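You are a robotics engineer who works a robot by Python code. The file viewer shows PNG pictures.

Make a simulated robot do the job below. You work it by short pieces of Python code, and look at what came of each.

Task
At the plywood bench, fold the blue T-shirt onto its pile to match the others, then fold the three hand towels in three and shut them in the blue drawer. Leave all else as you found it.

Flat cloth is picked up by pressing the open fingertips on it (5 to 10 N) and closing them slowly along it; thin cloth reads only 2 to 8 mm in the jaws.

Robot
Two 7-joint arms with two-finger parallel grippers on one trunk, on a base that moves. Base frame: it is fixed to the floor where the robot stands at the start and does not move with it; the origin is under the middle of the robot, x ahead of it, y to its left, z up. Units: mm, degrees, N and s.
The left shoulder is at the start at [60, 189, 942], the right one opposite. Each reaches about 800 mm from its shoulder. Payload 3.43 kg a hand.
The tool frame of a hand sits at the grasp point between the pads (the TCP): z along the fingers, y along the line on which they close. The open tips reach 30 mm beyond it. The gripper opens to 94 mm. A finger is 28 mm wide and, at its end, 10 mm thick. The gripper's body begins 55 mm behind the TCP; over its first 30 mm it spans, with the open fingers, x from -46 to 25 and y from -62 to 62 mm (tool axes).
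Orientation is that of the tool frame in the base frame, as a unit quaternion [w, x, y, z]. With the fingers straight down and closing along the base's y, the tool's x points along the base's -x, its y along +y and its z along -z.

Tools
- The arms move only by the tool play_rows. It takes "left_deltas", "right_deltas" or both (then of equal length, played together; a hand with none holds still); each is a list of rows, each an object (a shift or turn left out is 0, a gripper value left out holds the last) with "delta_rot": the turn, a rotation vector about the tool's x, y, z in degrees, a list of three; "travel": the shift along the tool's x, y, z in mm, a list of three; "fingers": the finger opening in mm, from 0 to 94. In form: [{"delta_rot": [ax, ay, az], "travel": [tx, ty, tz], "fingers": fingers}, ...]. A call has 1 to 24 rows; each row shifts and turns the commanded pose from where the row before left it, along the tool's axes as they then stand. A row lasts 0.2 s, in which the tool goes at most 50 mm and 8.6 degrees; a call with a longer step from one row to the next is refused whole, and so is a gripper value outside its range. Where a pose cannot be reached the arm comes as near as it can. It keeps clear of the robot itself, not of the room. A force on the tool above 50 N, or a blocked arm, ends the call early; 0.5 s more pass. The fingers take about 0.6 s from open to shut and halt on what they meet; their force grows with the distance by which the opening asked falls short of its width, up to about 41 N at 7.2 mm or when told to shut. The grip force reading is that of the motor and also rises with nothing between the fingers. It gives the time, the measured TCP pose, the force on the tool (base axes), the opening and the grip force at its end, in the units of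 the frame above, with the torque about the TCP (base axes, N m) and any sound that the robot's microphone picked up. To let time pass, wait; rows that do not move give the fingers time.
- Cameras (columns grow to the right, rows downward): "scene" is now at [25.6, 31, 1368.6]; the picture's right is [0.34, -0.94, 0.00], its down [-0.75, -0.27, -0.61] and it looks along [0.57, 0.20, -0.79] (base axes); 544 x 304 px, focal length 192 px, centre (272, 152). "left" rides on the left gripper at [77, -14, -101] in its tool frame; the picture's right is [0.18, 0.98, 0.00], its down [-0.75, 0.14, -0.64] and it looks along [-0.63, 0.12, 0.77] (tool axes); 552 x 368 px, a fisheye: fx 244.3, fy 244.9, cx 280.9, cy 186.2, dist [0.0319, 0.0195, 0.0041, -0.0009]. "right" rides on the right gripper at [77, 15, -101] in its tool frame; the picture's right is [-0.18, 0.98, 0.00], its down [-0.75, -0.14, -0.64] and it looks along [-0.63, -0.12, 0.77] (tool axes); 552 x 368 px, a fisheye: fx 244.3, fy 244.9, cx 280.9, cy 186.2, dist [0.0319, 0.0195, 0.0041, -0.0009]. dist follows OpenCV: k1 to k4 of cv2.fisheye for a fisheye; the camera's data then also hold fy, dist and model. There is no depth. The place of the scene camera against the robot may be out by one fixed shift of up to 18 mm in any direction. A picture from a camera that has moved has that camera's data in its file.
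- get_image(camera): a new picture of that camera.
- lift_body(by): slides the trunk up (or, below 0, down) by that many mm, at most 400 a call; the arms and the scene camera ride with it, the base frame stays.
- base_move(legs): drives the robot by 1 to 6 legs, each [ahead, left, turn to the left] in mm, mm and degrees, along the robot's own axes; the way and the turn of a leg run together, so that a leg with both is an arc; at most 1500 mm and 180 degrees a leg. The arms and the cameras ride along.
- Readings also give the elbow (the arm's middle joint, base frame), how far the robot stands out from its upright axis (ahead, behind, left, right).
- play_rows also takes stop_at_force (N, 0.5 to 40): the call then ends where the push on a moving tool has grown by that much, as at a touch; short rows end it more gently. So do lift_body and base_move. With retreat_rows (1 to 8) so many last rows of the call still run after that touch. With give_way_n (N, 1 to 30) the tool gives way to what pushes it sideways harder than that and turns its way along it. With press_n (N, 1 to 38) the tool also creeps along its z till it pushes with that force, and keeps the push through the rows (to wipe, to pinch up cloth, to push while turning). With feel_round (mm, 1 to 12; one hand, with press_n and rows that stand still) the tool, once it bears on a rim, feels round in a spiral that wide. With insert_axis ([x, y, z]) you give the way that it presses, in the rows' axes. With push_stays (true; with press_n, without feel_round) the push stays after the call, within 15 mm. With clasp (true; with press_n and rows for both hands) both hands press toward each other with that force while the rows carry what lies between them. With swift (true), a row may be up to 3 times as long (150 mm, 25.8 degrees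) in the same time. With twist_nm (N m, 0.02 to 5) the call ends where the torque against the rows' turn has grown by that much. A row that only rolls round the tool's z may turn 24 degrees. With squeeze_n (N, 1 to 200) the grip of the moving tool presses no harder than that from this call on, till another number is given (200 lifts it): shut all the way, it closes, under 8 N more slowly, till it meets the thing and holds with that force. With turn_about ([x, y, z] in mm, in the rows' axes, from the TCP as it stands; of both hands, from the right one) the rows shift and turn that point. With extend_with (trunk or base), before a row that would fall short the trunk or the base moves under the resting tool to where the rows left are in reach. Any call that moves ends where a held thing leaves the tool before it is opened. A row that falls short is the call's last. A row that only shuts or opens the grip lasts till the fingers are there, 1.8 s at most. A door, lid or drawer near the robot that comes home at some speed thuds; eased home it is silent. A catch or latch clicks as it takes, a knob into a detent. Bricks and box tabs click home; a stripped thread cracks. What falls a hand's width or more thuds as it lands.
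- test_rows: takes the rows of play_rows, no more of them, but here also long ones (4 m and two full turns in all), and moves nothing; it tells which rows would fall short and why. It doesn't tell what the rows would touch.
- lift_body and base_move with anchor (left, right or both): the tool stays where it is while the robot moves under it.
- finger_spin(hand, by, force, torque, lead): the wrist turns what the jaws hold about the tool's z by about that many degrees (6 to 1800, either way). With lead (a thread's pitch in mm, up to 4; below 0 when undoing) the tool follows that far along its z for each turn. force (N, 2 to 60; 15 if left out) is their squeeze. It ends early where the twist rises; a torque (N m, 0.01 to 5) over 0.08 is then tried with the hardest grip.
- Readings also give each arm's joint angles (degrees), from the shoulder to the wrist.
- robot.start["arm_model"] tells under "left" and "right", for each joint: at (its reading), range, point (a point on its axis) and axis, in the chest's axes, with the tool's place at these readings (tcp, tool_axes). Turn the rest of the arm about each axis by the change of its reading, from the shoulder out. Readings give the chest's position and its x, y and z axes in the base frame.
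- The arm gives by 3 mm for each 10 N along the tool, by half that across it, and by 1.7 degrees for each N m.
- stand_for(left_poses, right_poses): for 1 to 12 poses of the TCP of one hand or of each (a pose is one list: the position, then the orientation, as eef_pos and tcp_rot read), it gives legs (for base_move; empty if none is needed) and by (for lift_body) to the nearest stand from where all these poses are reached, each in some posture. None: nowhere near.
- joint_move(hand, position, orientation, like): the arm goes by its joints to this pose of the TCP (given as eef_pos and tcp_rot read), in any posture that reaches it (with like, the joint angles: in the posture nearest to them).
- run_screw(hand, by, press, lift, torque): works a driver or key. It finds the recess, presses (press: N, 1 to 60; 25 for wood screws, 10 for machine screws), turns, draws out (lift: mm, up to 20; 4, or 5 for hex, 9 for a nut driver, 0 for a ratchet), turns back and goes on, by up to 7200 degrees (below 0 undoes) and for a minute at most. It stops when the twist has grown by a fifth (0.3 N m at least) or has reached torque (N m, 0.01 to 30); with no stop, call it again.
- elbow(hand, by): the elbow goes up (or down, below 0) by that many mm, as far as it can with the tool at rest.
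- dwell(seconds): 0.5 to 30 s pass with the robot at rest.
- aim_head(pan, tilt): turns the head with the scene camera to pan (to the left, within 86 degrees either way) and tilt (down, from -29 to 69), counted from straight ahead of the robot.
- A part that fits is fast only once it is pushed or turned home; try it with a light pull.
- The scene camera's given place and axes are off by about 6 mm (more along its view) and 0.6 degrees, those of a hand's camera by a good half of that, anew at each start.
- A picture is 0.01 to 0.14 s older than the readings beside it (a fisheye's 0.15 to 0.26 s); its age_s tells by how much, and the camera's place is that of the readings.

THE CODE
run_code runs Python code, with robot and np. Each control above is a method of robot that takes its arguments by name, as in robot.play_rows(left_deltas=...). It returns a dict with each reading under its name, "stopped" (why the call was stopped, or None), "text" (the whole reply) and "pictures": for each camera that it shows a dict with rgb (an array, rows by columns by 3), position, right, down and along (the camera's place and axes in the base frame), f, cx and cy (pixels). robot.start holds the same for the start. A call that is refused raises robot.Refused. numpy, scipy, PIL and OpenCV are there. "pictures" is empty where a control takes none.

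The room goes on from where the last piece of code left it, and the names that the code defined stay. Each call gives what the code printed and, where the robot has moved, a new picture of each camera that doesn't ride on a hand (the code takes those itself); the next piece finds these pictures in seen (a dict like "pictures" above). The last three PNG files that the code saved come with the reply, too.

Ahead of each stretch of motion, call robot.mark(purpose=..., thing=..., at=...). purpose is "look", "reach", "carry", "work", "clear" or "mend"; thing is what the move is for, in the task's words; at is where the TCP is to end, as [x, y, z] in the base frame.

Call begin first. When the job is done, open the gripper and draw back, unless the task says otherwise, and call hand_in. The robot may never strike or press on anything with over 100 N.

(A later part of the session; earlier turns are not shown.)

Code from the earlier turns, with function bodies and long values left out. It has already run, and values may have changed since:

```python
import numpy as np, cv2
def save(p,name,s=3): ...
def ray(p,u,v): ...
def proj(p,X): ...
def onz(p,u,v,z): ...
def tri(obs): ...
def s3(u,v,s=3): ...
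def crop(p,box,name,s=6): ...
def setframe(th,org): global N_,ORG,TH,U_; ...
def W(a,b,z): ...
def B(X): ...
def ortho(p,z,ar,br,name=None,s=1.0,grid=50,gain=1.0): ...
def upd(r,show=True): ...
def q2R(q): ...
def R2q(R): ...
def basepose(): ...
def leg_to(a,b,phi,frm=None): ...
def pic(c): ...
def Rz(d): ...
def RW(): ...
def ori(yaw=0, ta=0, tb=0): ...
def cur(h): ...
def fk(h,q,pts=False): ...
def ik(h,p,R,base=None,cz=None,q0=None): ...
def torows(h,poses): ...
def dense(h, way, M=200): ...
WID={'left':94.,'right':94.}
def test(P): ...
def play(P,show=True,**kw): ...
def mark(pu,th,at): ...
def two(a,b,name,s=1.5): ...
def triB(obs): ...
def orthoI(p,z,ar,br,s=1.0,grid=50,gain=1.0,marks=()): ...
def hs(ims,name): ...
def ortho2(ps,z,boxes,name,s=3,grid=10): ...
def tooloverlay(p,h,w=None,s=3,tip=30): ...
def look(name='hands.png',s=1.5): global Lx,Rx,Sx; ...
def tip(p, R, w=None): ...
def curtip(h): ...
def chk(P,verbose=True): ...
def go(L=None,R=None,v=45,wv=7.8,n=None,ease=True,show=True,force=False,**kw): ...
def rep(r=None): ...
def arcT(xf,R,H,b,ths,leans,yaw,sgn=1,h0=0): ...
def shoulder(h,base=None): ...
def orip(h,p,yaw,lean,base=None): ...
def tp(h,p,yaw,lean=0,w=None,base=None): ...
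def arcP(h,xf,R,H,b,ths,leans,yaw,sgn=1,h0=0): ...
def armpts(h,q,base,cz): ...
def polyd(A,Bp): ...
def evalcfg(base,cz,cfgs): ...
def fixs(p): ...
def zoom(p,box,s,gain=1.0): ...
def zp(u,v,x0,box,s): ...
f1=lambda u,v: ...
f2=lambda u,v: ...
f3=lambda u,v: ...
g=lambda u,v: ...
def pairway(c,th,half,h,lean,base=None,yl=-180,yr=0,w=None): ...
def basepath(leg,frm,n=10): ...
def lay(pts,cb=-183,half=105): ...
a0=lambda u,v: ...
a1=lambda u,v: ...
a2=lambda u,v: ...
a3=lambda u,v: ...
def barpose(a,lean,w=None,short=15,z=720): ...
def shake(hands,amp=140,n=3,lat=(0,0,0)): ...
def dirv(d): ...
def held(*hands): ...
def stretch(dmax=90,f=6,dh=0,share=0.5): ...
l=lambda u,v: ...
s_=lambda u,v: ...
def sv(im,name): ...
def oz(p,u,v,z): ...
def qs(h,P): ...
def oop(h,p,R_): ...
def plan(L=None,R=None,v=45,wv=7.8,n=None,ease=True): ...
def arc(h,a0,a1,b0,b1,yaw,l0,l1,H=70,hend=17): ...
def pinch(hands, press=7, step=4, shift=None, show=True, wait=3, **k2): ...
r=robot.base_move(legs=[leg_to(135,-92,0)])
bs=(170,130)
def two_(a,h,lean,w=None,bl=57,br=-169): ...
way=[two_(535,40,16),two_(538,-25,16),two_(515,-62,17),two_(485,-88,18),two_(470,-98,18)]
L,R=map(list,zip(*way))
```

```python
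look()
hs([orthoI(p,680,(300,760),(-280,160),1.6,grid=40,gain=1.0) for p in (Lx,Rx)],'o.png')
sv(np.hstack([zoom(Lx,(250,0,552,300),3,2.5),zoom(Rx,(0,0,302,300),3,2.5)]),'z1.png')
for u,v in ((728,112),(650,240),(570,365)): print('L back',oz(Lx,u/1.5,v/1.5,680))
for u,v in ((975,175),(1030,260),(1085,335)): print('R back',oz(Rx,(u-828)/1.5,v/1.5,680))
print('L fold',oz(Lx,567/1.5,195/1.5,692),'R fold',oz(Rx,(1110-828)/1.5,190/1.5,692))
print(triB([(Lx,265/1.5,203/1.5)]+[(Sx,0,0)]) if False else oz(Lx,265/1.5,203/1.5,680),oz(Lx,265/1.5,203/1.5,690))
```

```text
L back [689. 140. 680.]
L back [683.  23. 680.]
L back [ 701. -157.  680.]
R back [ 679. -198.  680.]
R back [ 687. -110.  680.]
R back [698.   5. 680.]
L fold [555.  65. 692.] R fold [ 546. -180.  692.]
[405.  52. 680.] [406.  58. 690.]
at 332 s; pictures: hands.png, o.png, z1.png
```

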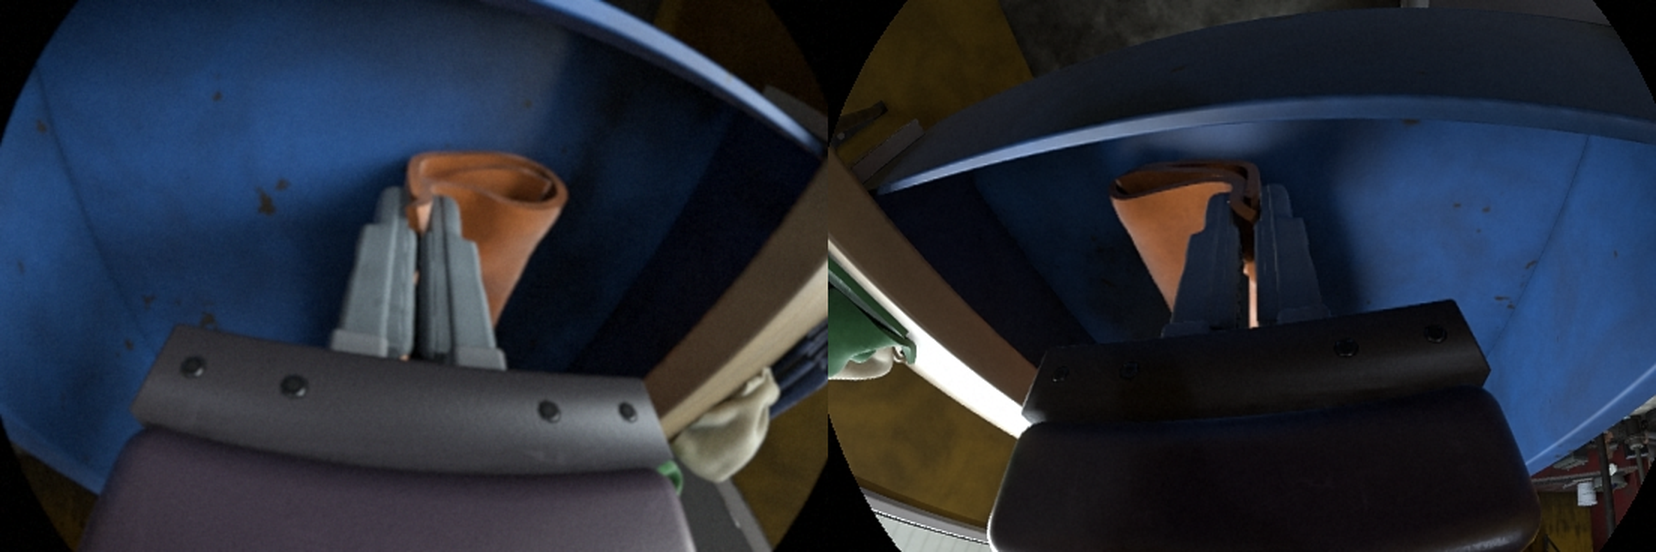

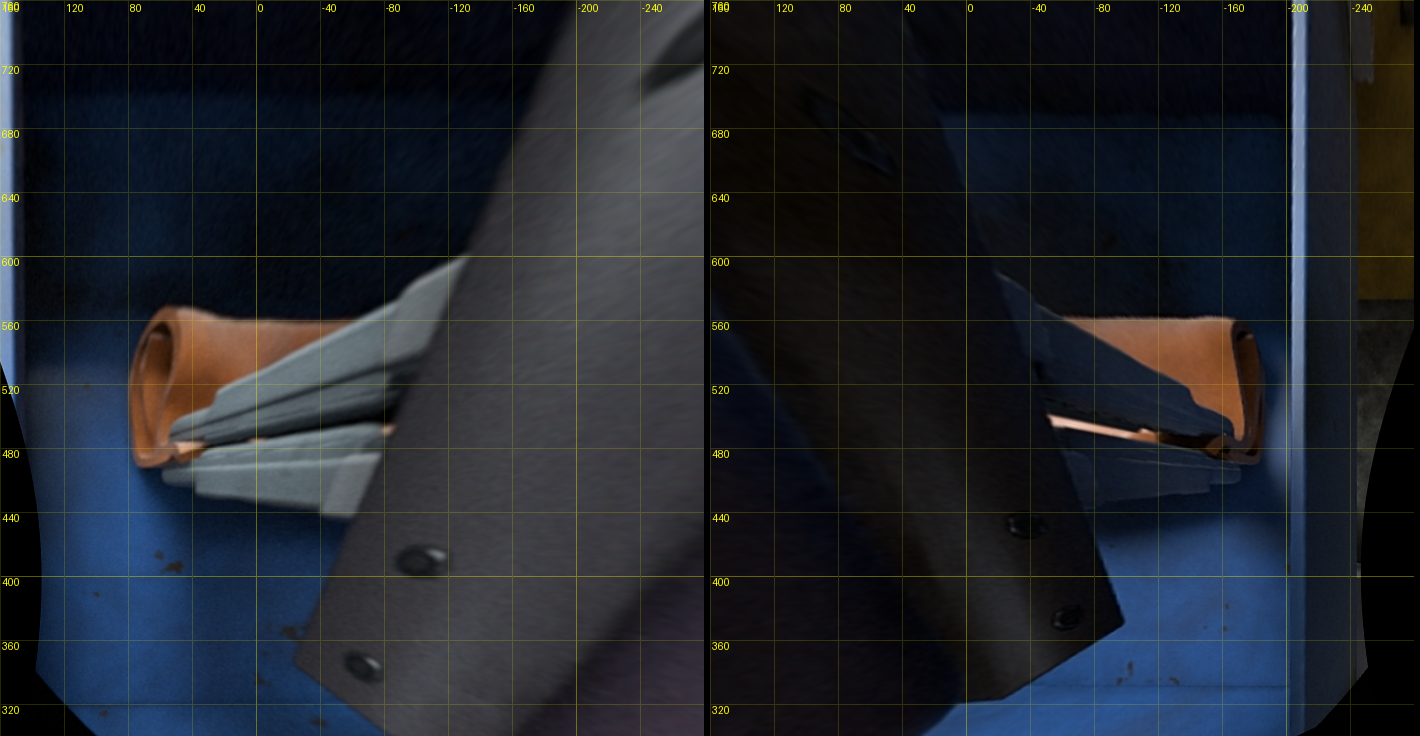

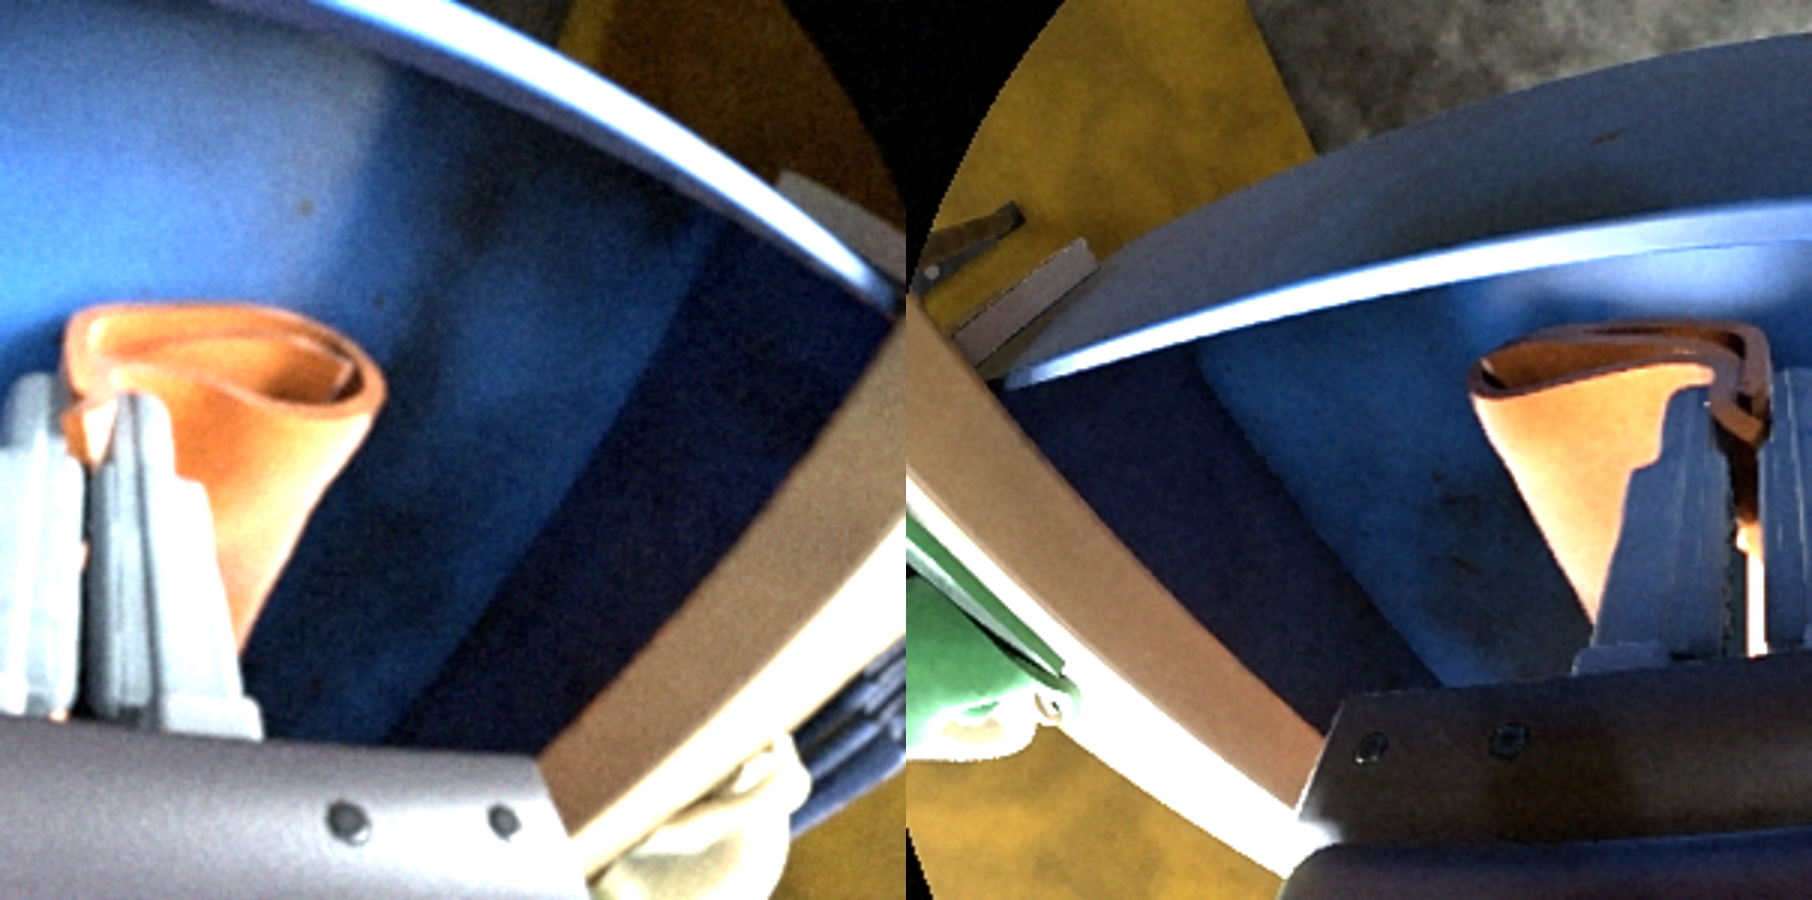

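```python
way=[two_(510,-101,23),two_(556,-103,28)]
L,R=map(list,zip(*way))
go(L=L,R=R,v=20)
mark('clear','folded orange hand towel',(470,57,800))
WID['left']=7.;WID['right']=10.
way=[two_(552,-100,28,24),two_(538,-96,27,34),two_(500,-55,22,34),two_(470,0,18,34)]
L,R=map(list,zip(*way))
go(L=L,R=R,v=22)
look()
```

```text
left tcp [543.0, 58.0, 726.0] tip [557.0, 57.0, -103.0] F [-0.7, -0.2, 1.2] w 6.4 g 35.0 q [-7, 51, 66, 71, 0, -36, -84]
right tcp [543.0, -173.0, 726.0] tip [557.0, -169.0, -103.0] F [0.4, -0.7, 0.6] w 10.1 g 35.7 q [-17, 56, 56, 76, 1, -37, -73]
t 333.5 base [139.0, -92.2, 0.8] chest z 1184.3
   err left [ 0.5 -0.3 -0.1] [ 0.1 -0.2 -0.1]
   err right [ 0.4 -0.3 -0.3] [-0.2 -0.1 -0.4]
left tcp [461.0, 59.0, 831.0] tip [471.0, 57.0, -0.0] F [-0.4, 0.3, 0.5] w 34.5 g 0.2 q [-9, 22, 68, 102, 0, -29, -81]
right tcp [462.0, -173.0, 831.0] tip [471.0, -169.0, -0.0] F [0.9, -0.2, -0.1] w 34.2 g 0.1 q [-22, 28, 58, 105, 0, -30, -67]
t 335.6 base [139.0, -92.2, 0.8] chest z 1184.3
   err left [ 0.5  0.2 -0.2] [-0.2  0.1  0.4]
   err right [ 0.6 -0.5 -0.3] [0.2 0.1 0.2]
at 336 s; pictures: scene, hands.png
```

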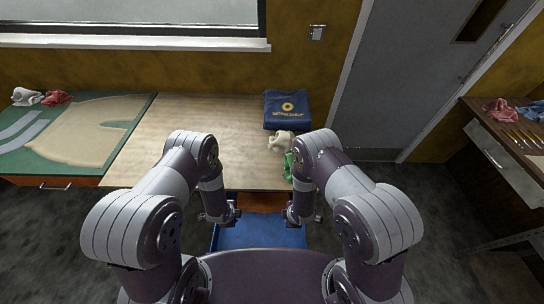

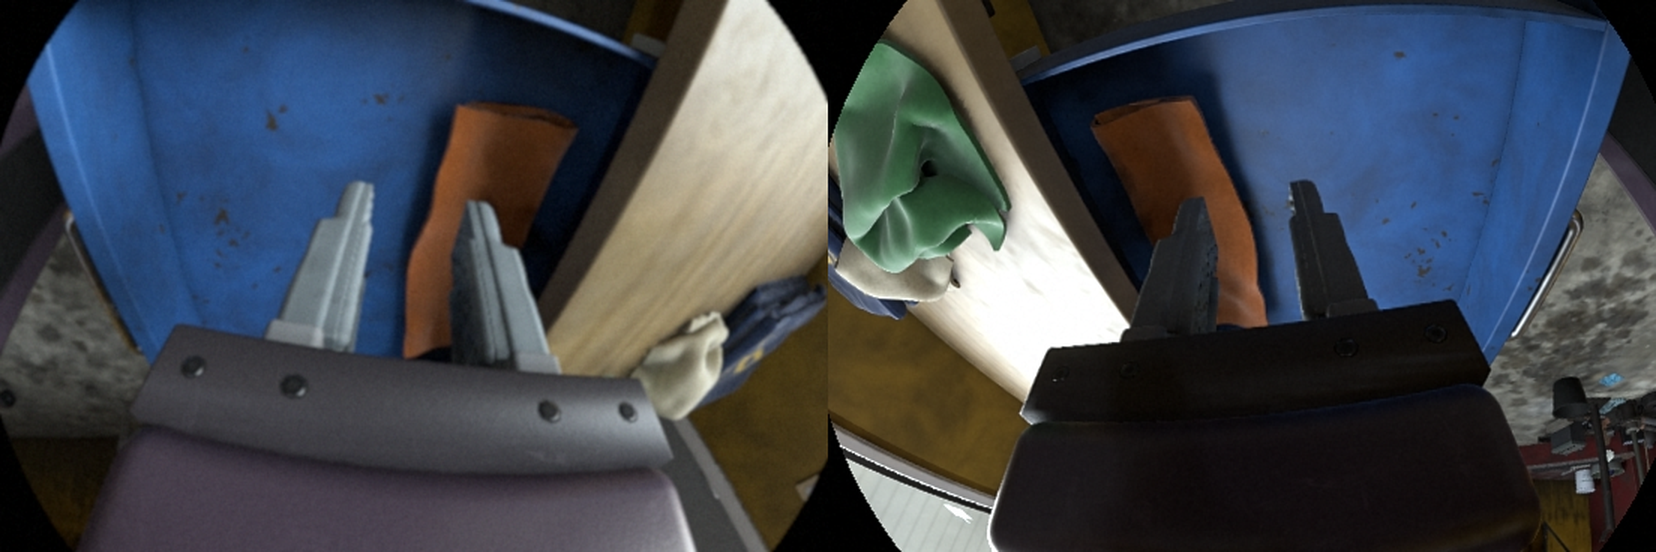

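```python
look()
hs([orthoI(p,696,(480,700),(-240,120),2.4,grid=20,gain=1.0) for p in (Lx,Rx)],'o.png')
sv(np.hstack([zoom(Lx,(250,50,410,250),5,2.2),zoom(Rx,(160,50,320,250),5,2.2)]),'z1.png')
sv(zoom(Rx,(0,10,140,215),6,1.3),'z2.png')
Rx_prev=Rx
```

```text
at 336 s; pictures: o.png, z1.png, z2.png
```

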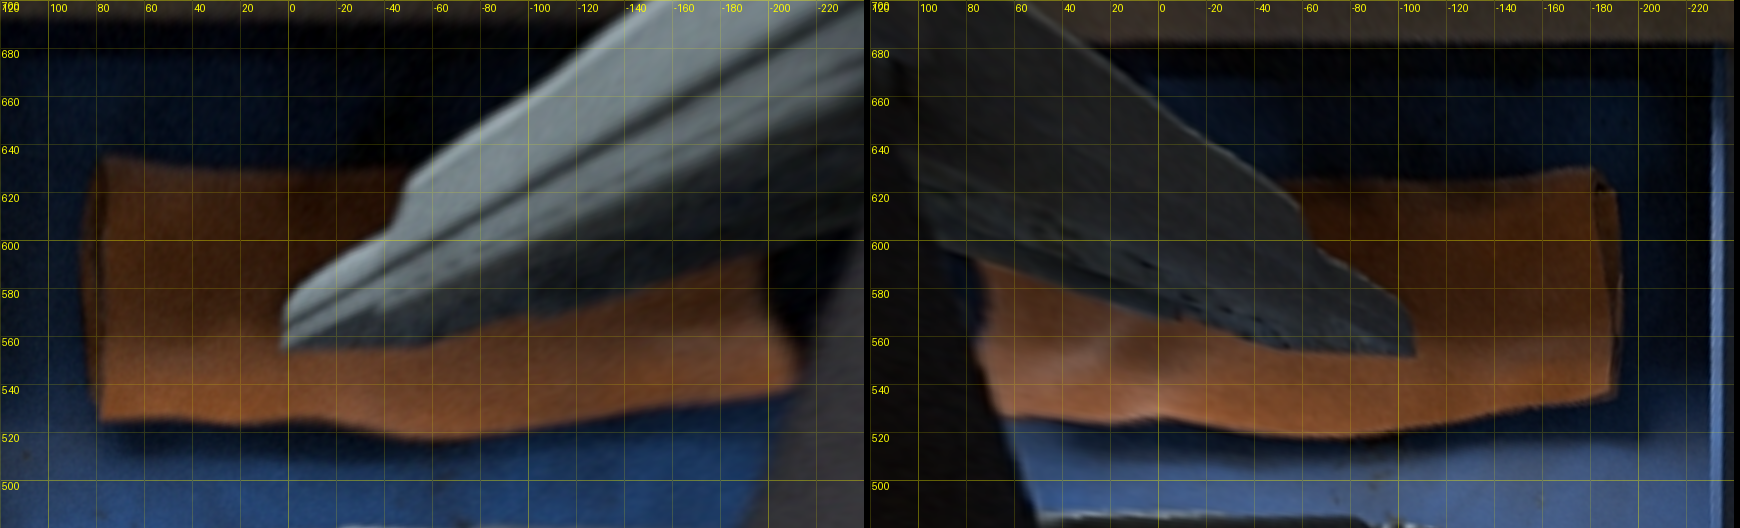

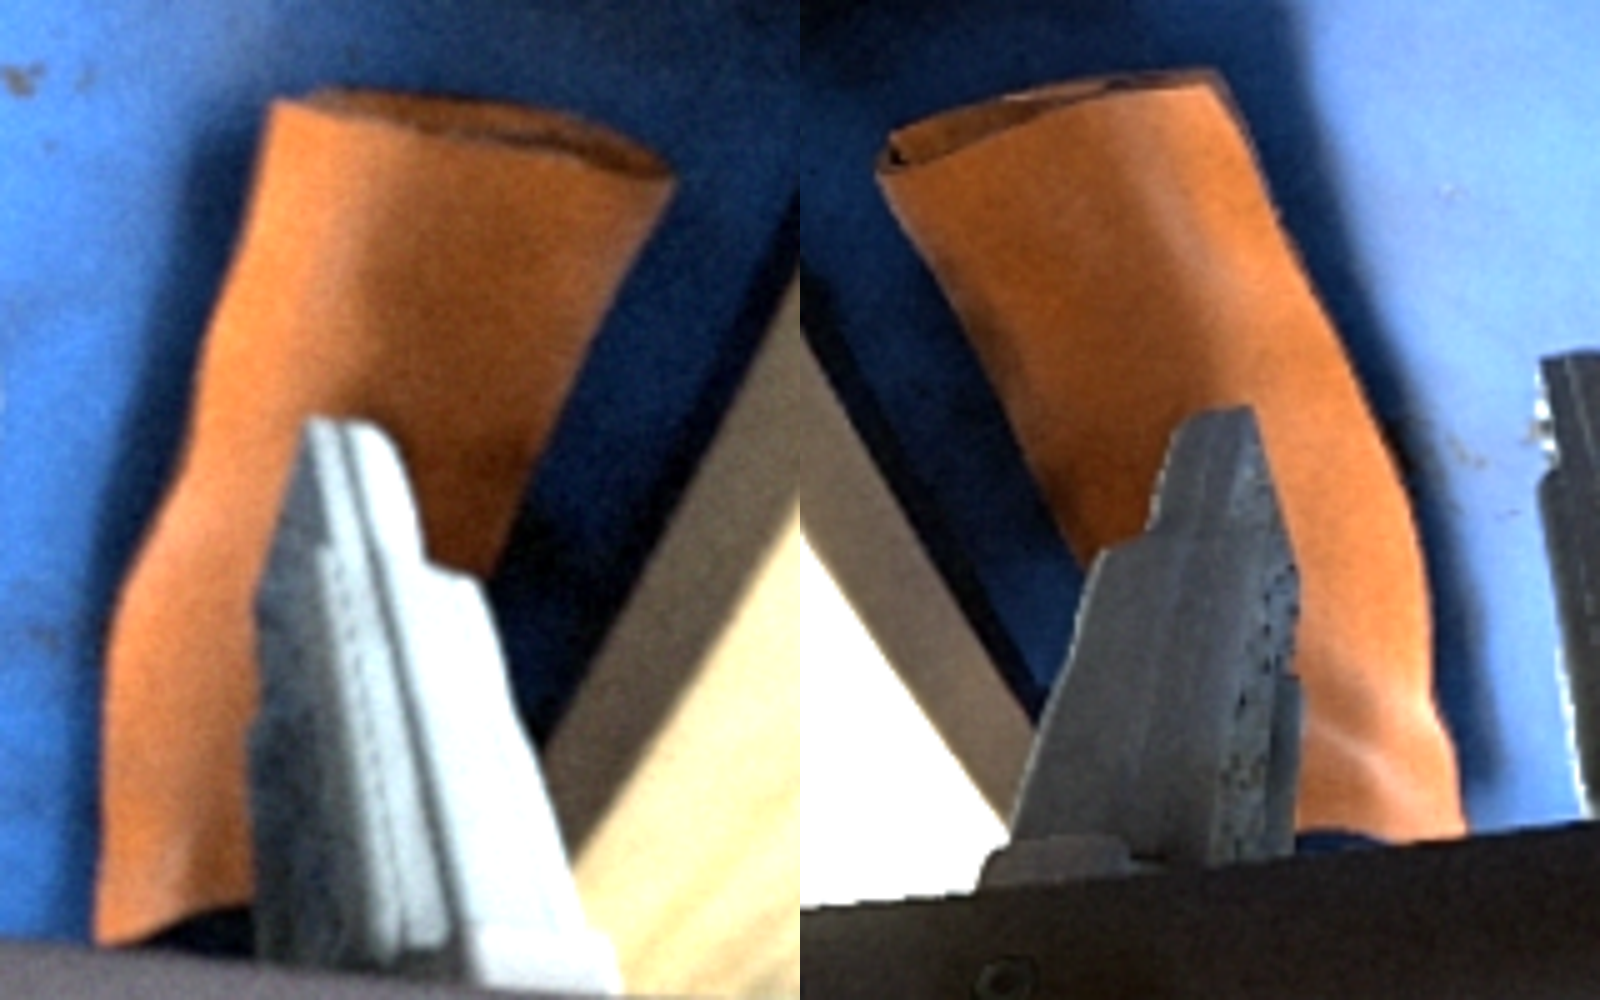

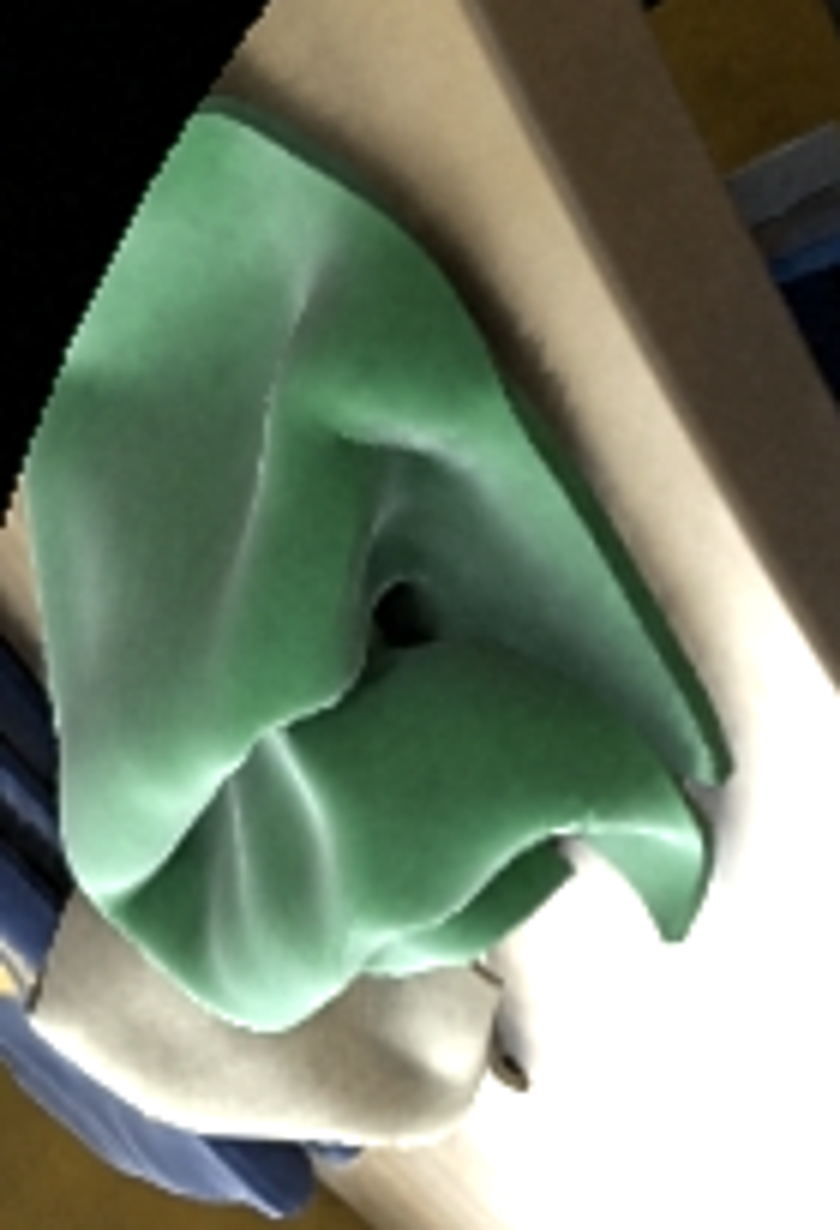

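```python
mark('reach','green hand towel',(690,-340,980))
way=[two_(480,80,12,38,bl=45,br=-180),two_(510,150,3,40,bl=30,br=-200)]
L,R=map(list,zip(*way))
go(L=L,R=R,v=42,show=False)
r=robot.base_move(legs=[leg_to(320,-250,0)]); upd(r)
look()
sv(zoom(Sx,(200,130,340,240),9,1.2),'z2.png')
```

```text
left tcp [689.0, -137.0, 984.0] tip [691.0, -138.0, 151.0] F [-0.1, 0.1, 0.7] w 40.3 g 0.0 q [-13, 8, 41, 107, 0, 20, -78]
right tcp [685.0, -367.0, 984.0] tip [686.0, -367.0, 151.0] F [0.6, -0.5, 0.3] w 40.3 g 0.0 q [-14, 11, 37, 111, -1, 19, -74]
t 339.7 base [320.3, -253.1, -0.3] chest z 1190.4
at 340 s; pictures: scene, hands.png, z2.png
```

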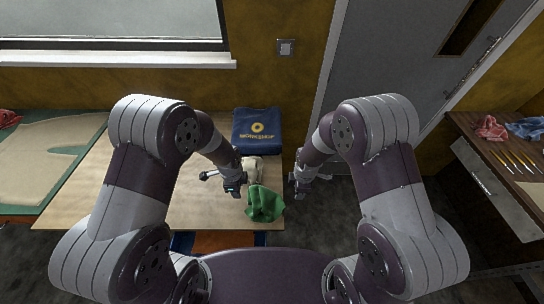

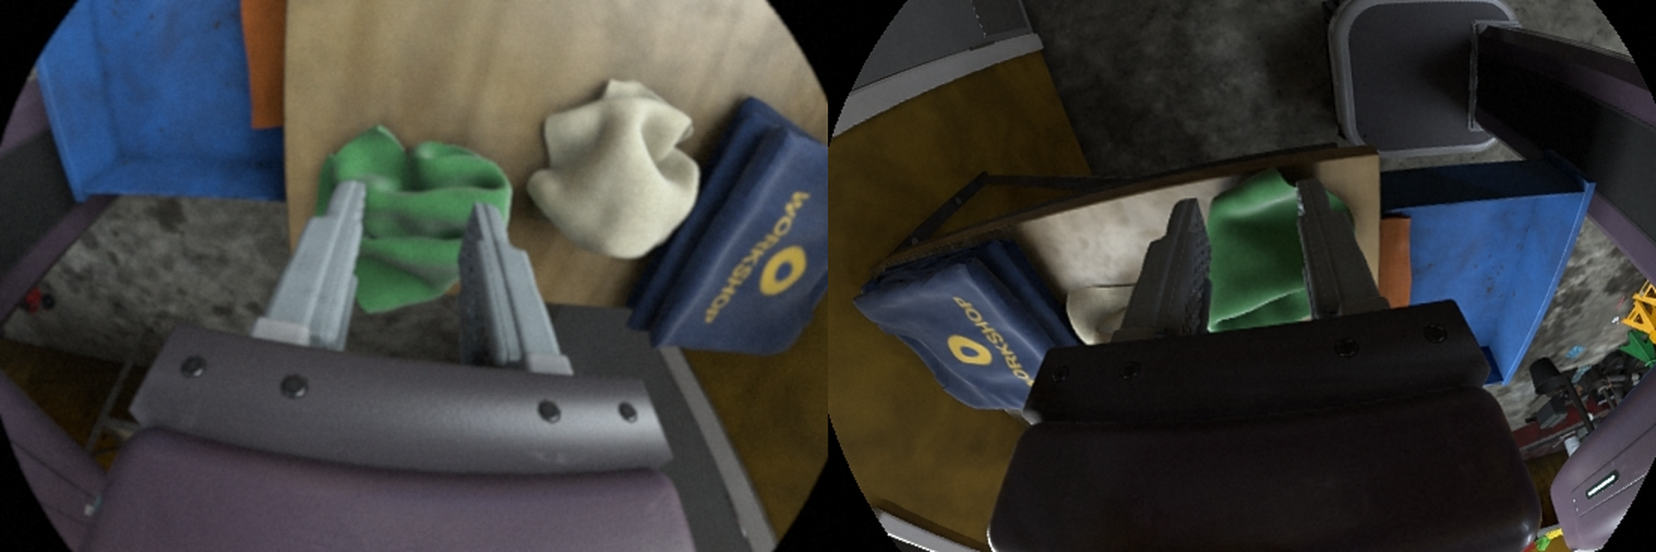

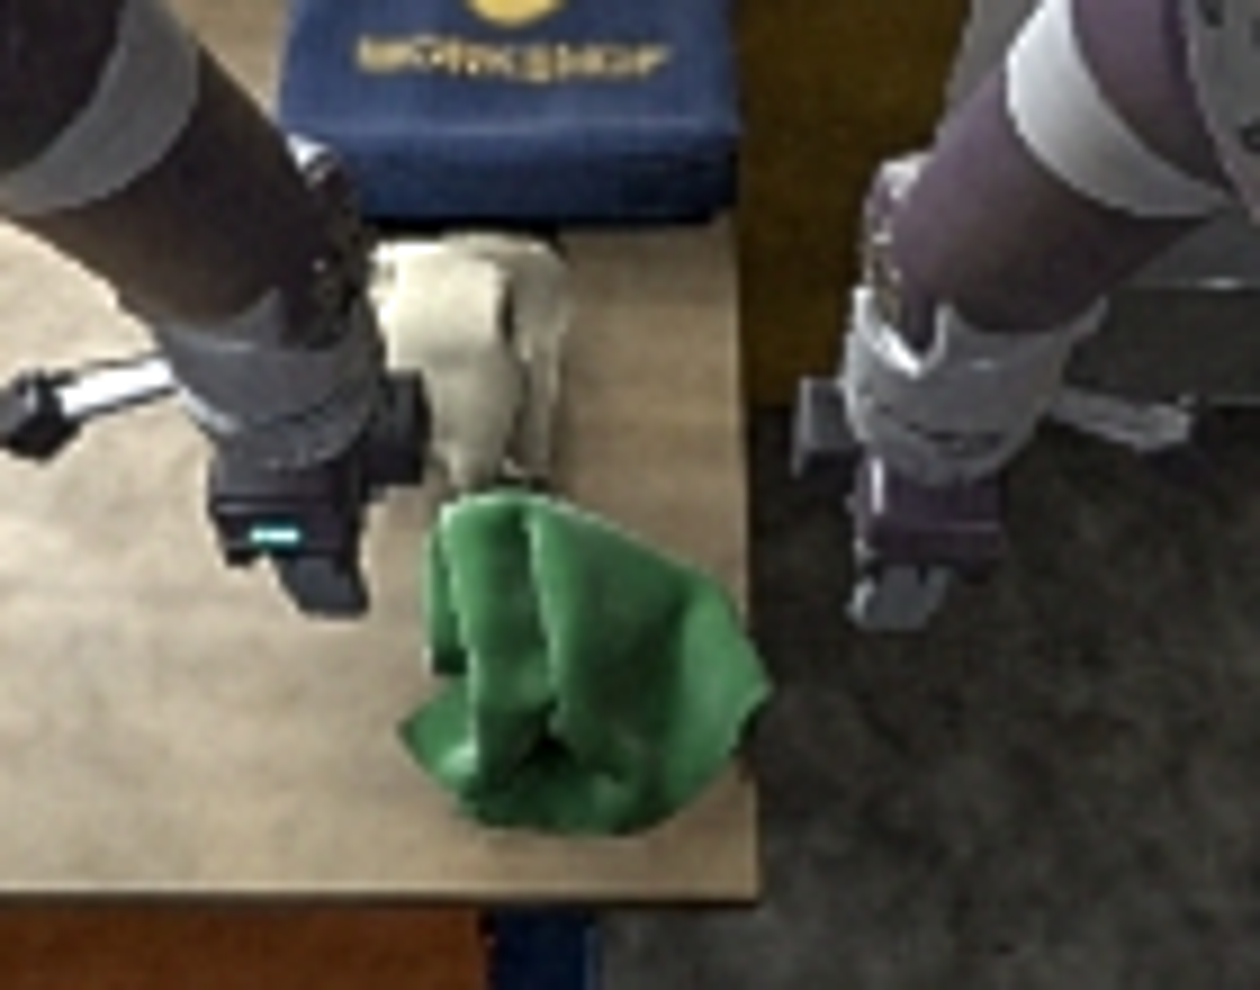

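```python
look()
bl=(200,40,480,220); br=(230,90,370,230); bs=(200,130)
sv(zoom(Lx,bl,6,1.3),'z1.png'); sv(zoom(Rx,br,7,2.0),'z2.png')
print('left corner',triB([(Lx,381/1.5,125/1.5),(Sx,*zp(400,730,0,bs,9)),(Rx_prev,*zp(675,938,0,(0,10),6))]))
print('right corner',triB([(Lx,366/1.5,312/1.5),(Sx,*zp(770,688,0,bs,9)),(Rx,(1275-828)/1.5,168/1.5)]))
print('third',triB([(Lx,407/1.5,148/1.5),(Sx,*zp(435,670,0,bs,9)),(Rx_prev,*zp(572,875,0,(0,10),6))]))
Lx_w=Lx; Sx_w=Sx
```

```text
left corner (array([ 668.3, -151.1,  801.4]), [4.9, 6.6, 2.9])
right corner (array([ 676.9, -333.3,  823.5]), [5.8, 3.7, 2.9])
third (array([ 694.1, -166.3,  801.2]), [4.9, 7.6, 3.1])
at 340 s; pictures: hands.png, z1.png, z2.png
```

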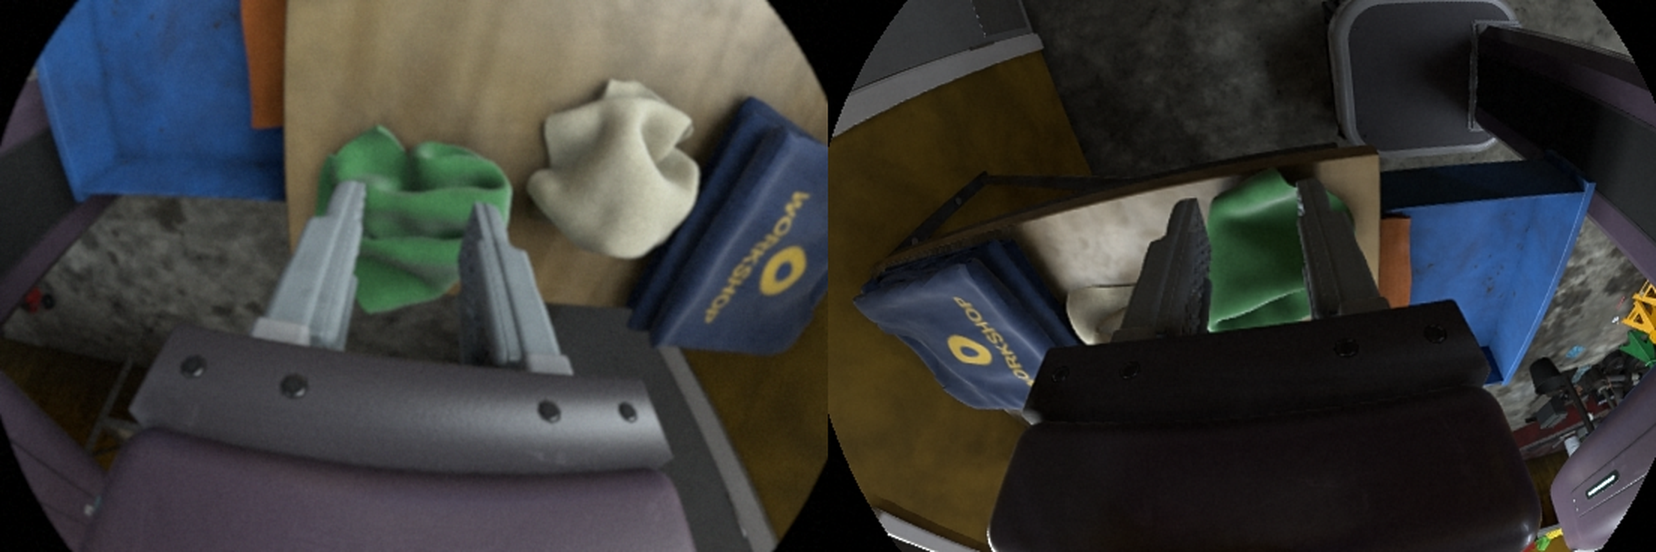

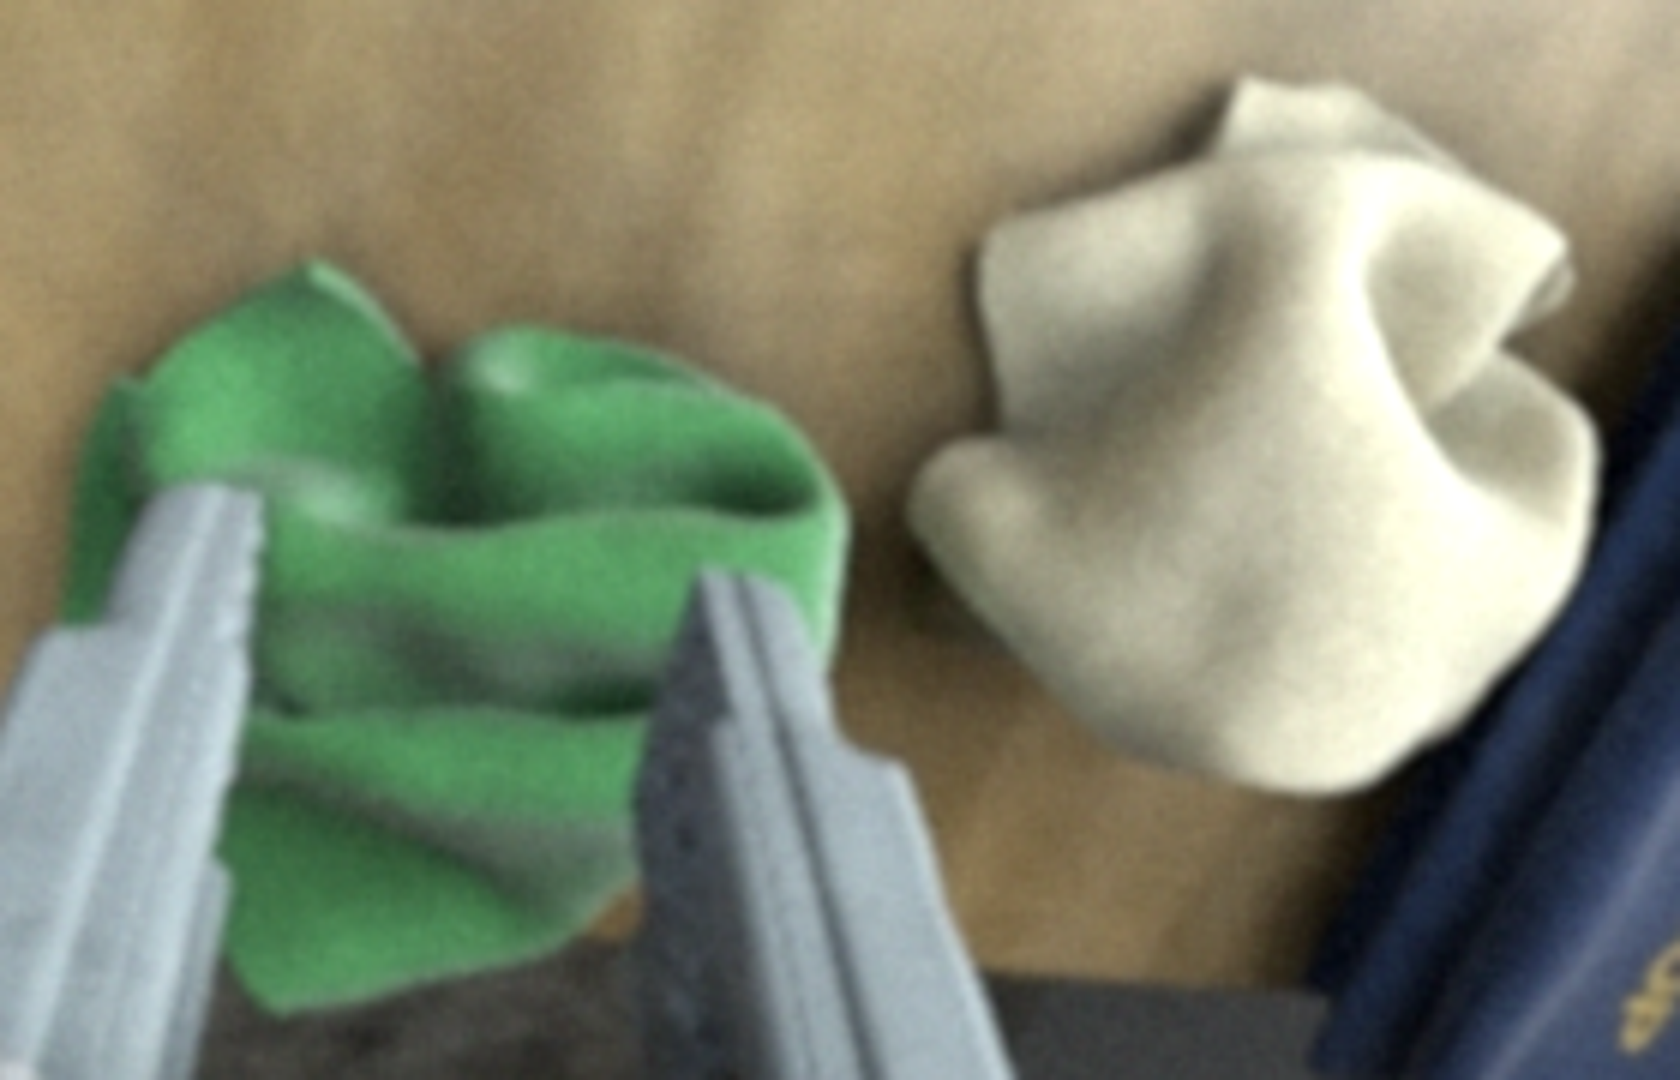

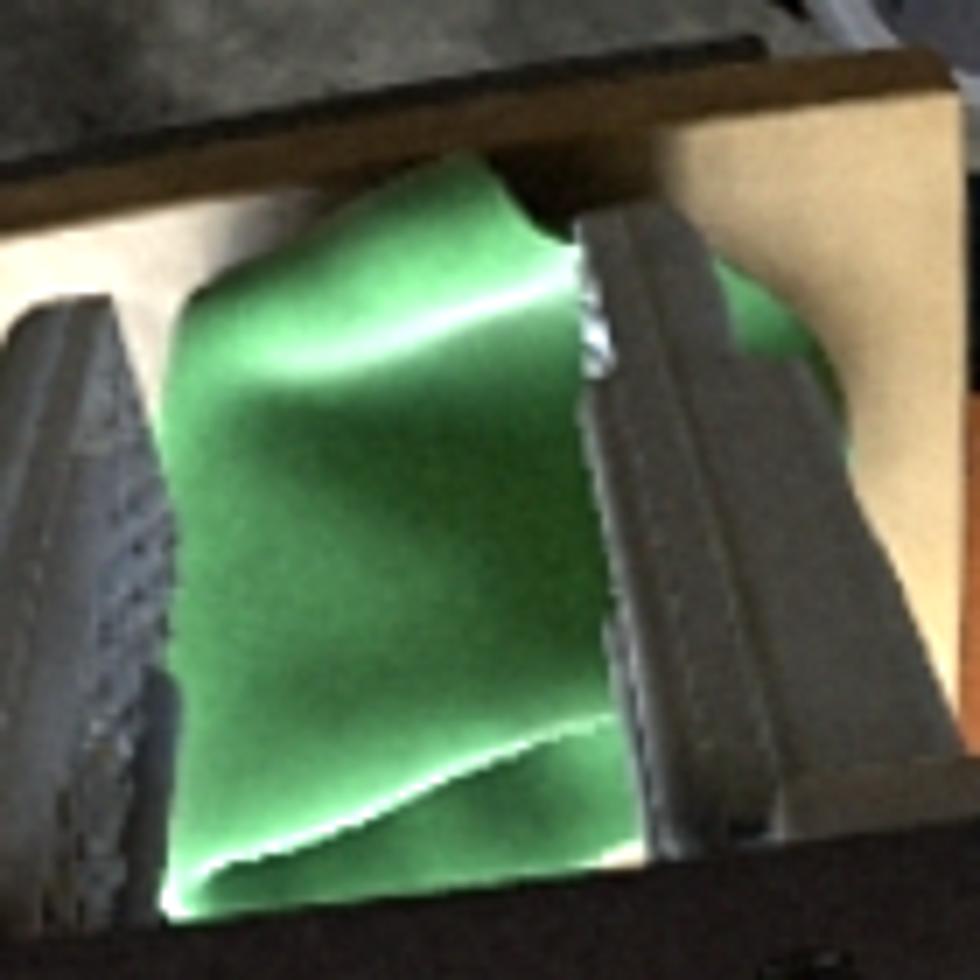

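```python
mark('reach','corners of the green hand towel',(660,-165,842))
go(L=[tp('left',(655,-152,62),-135,4,30)],R=[tp('right',(664,-328,72),125,3,34)],v=30)
look()
bl=(170,20,420,250); br=(150,20,400,250)
sv(np.hstack([zoom(Lx,bl,4,1.3),zoom(Rx,br,4,1.8)]),'z1.png')
hs([orthoI(Lx,803,(600,760),(-240,-100),5,grid=20),orthoI(Rx,818,(600,760),(-380,-240),5,grid=20)],'o.png')
```

```text
left tcp [653.0, -151.0, 895.0] tip [655.0, -152.0, 62.0] F [-0.3, 0.0, 0.6] w 30.4 g 0.0 q [-17, 16, 53, 105, 0, 3, -117]
right tcp [662.0, -329.0, 905.0] tip [664.0, -328.0, 72.0] F [0.3, -0.3, 0.3] w 34.2 g 0.1 q [-22, 22, 42, 107, -2, 6, -101]
t 341.4 base [320.2, -253.1, -0.3] chest z 1186.6
   err left [-0.4  0.4 -0. ] [-0.   0.1  0.1]
   err right [-0.4  0.1  0.1] [-0.1  0.1 -0.1]
at 341 s; pictures: scene, hands.png, z1.png, o.png
```

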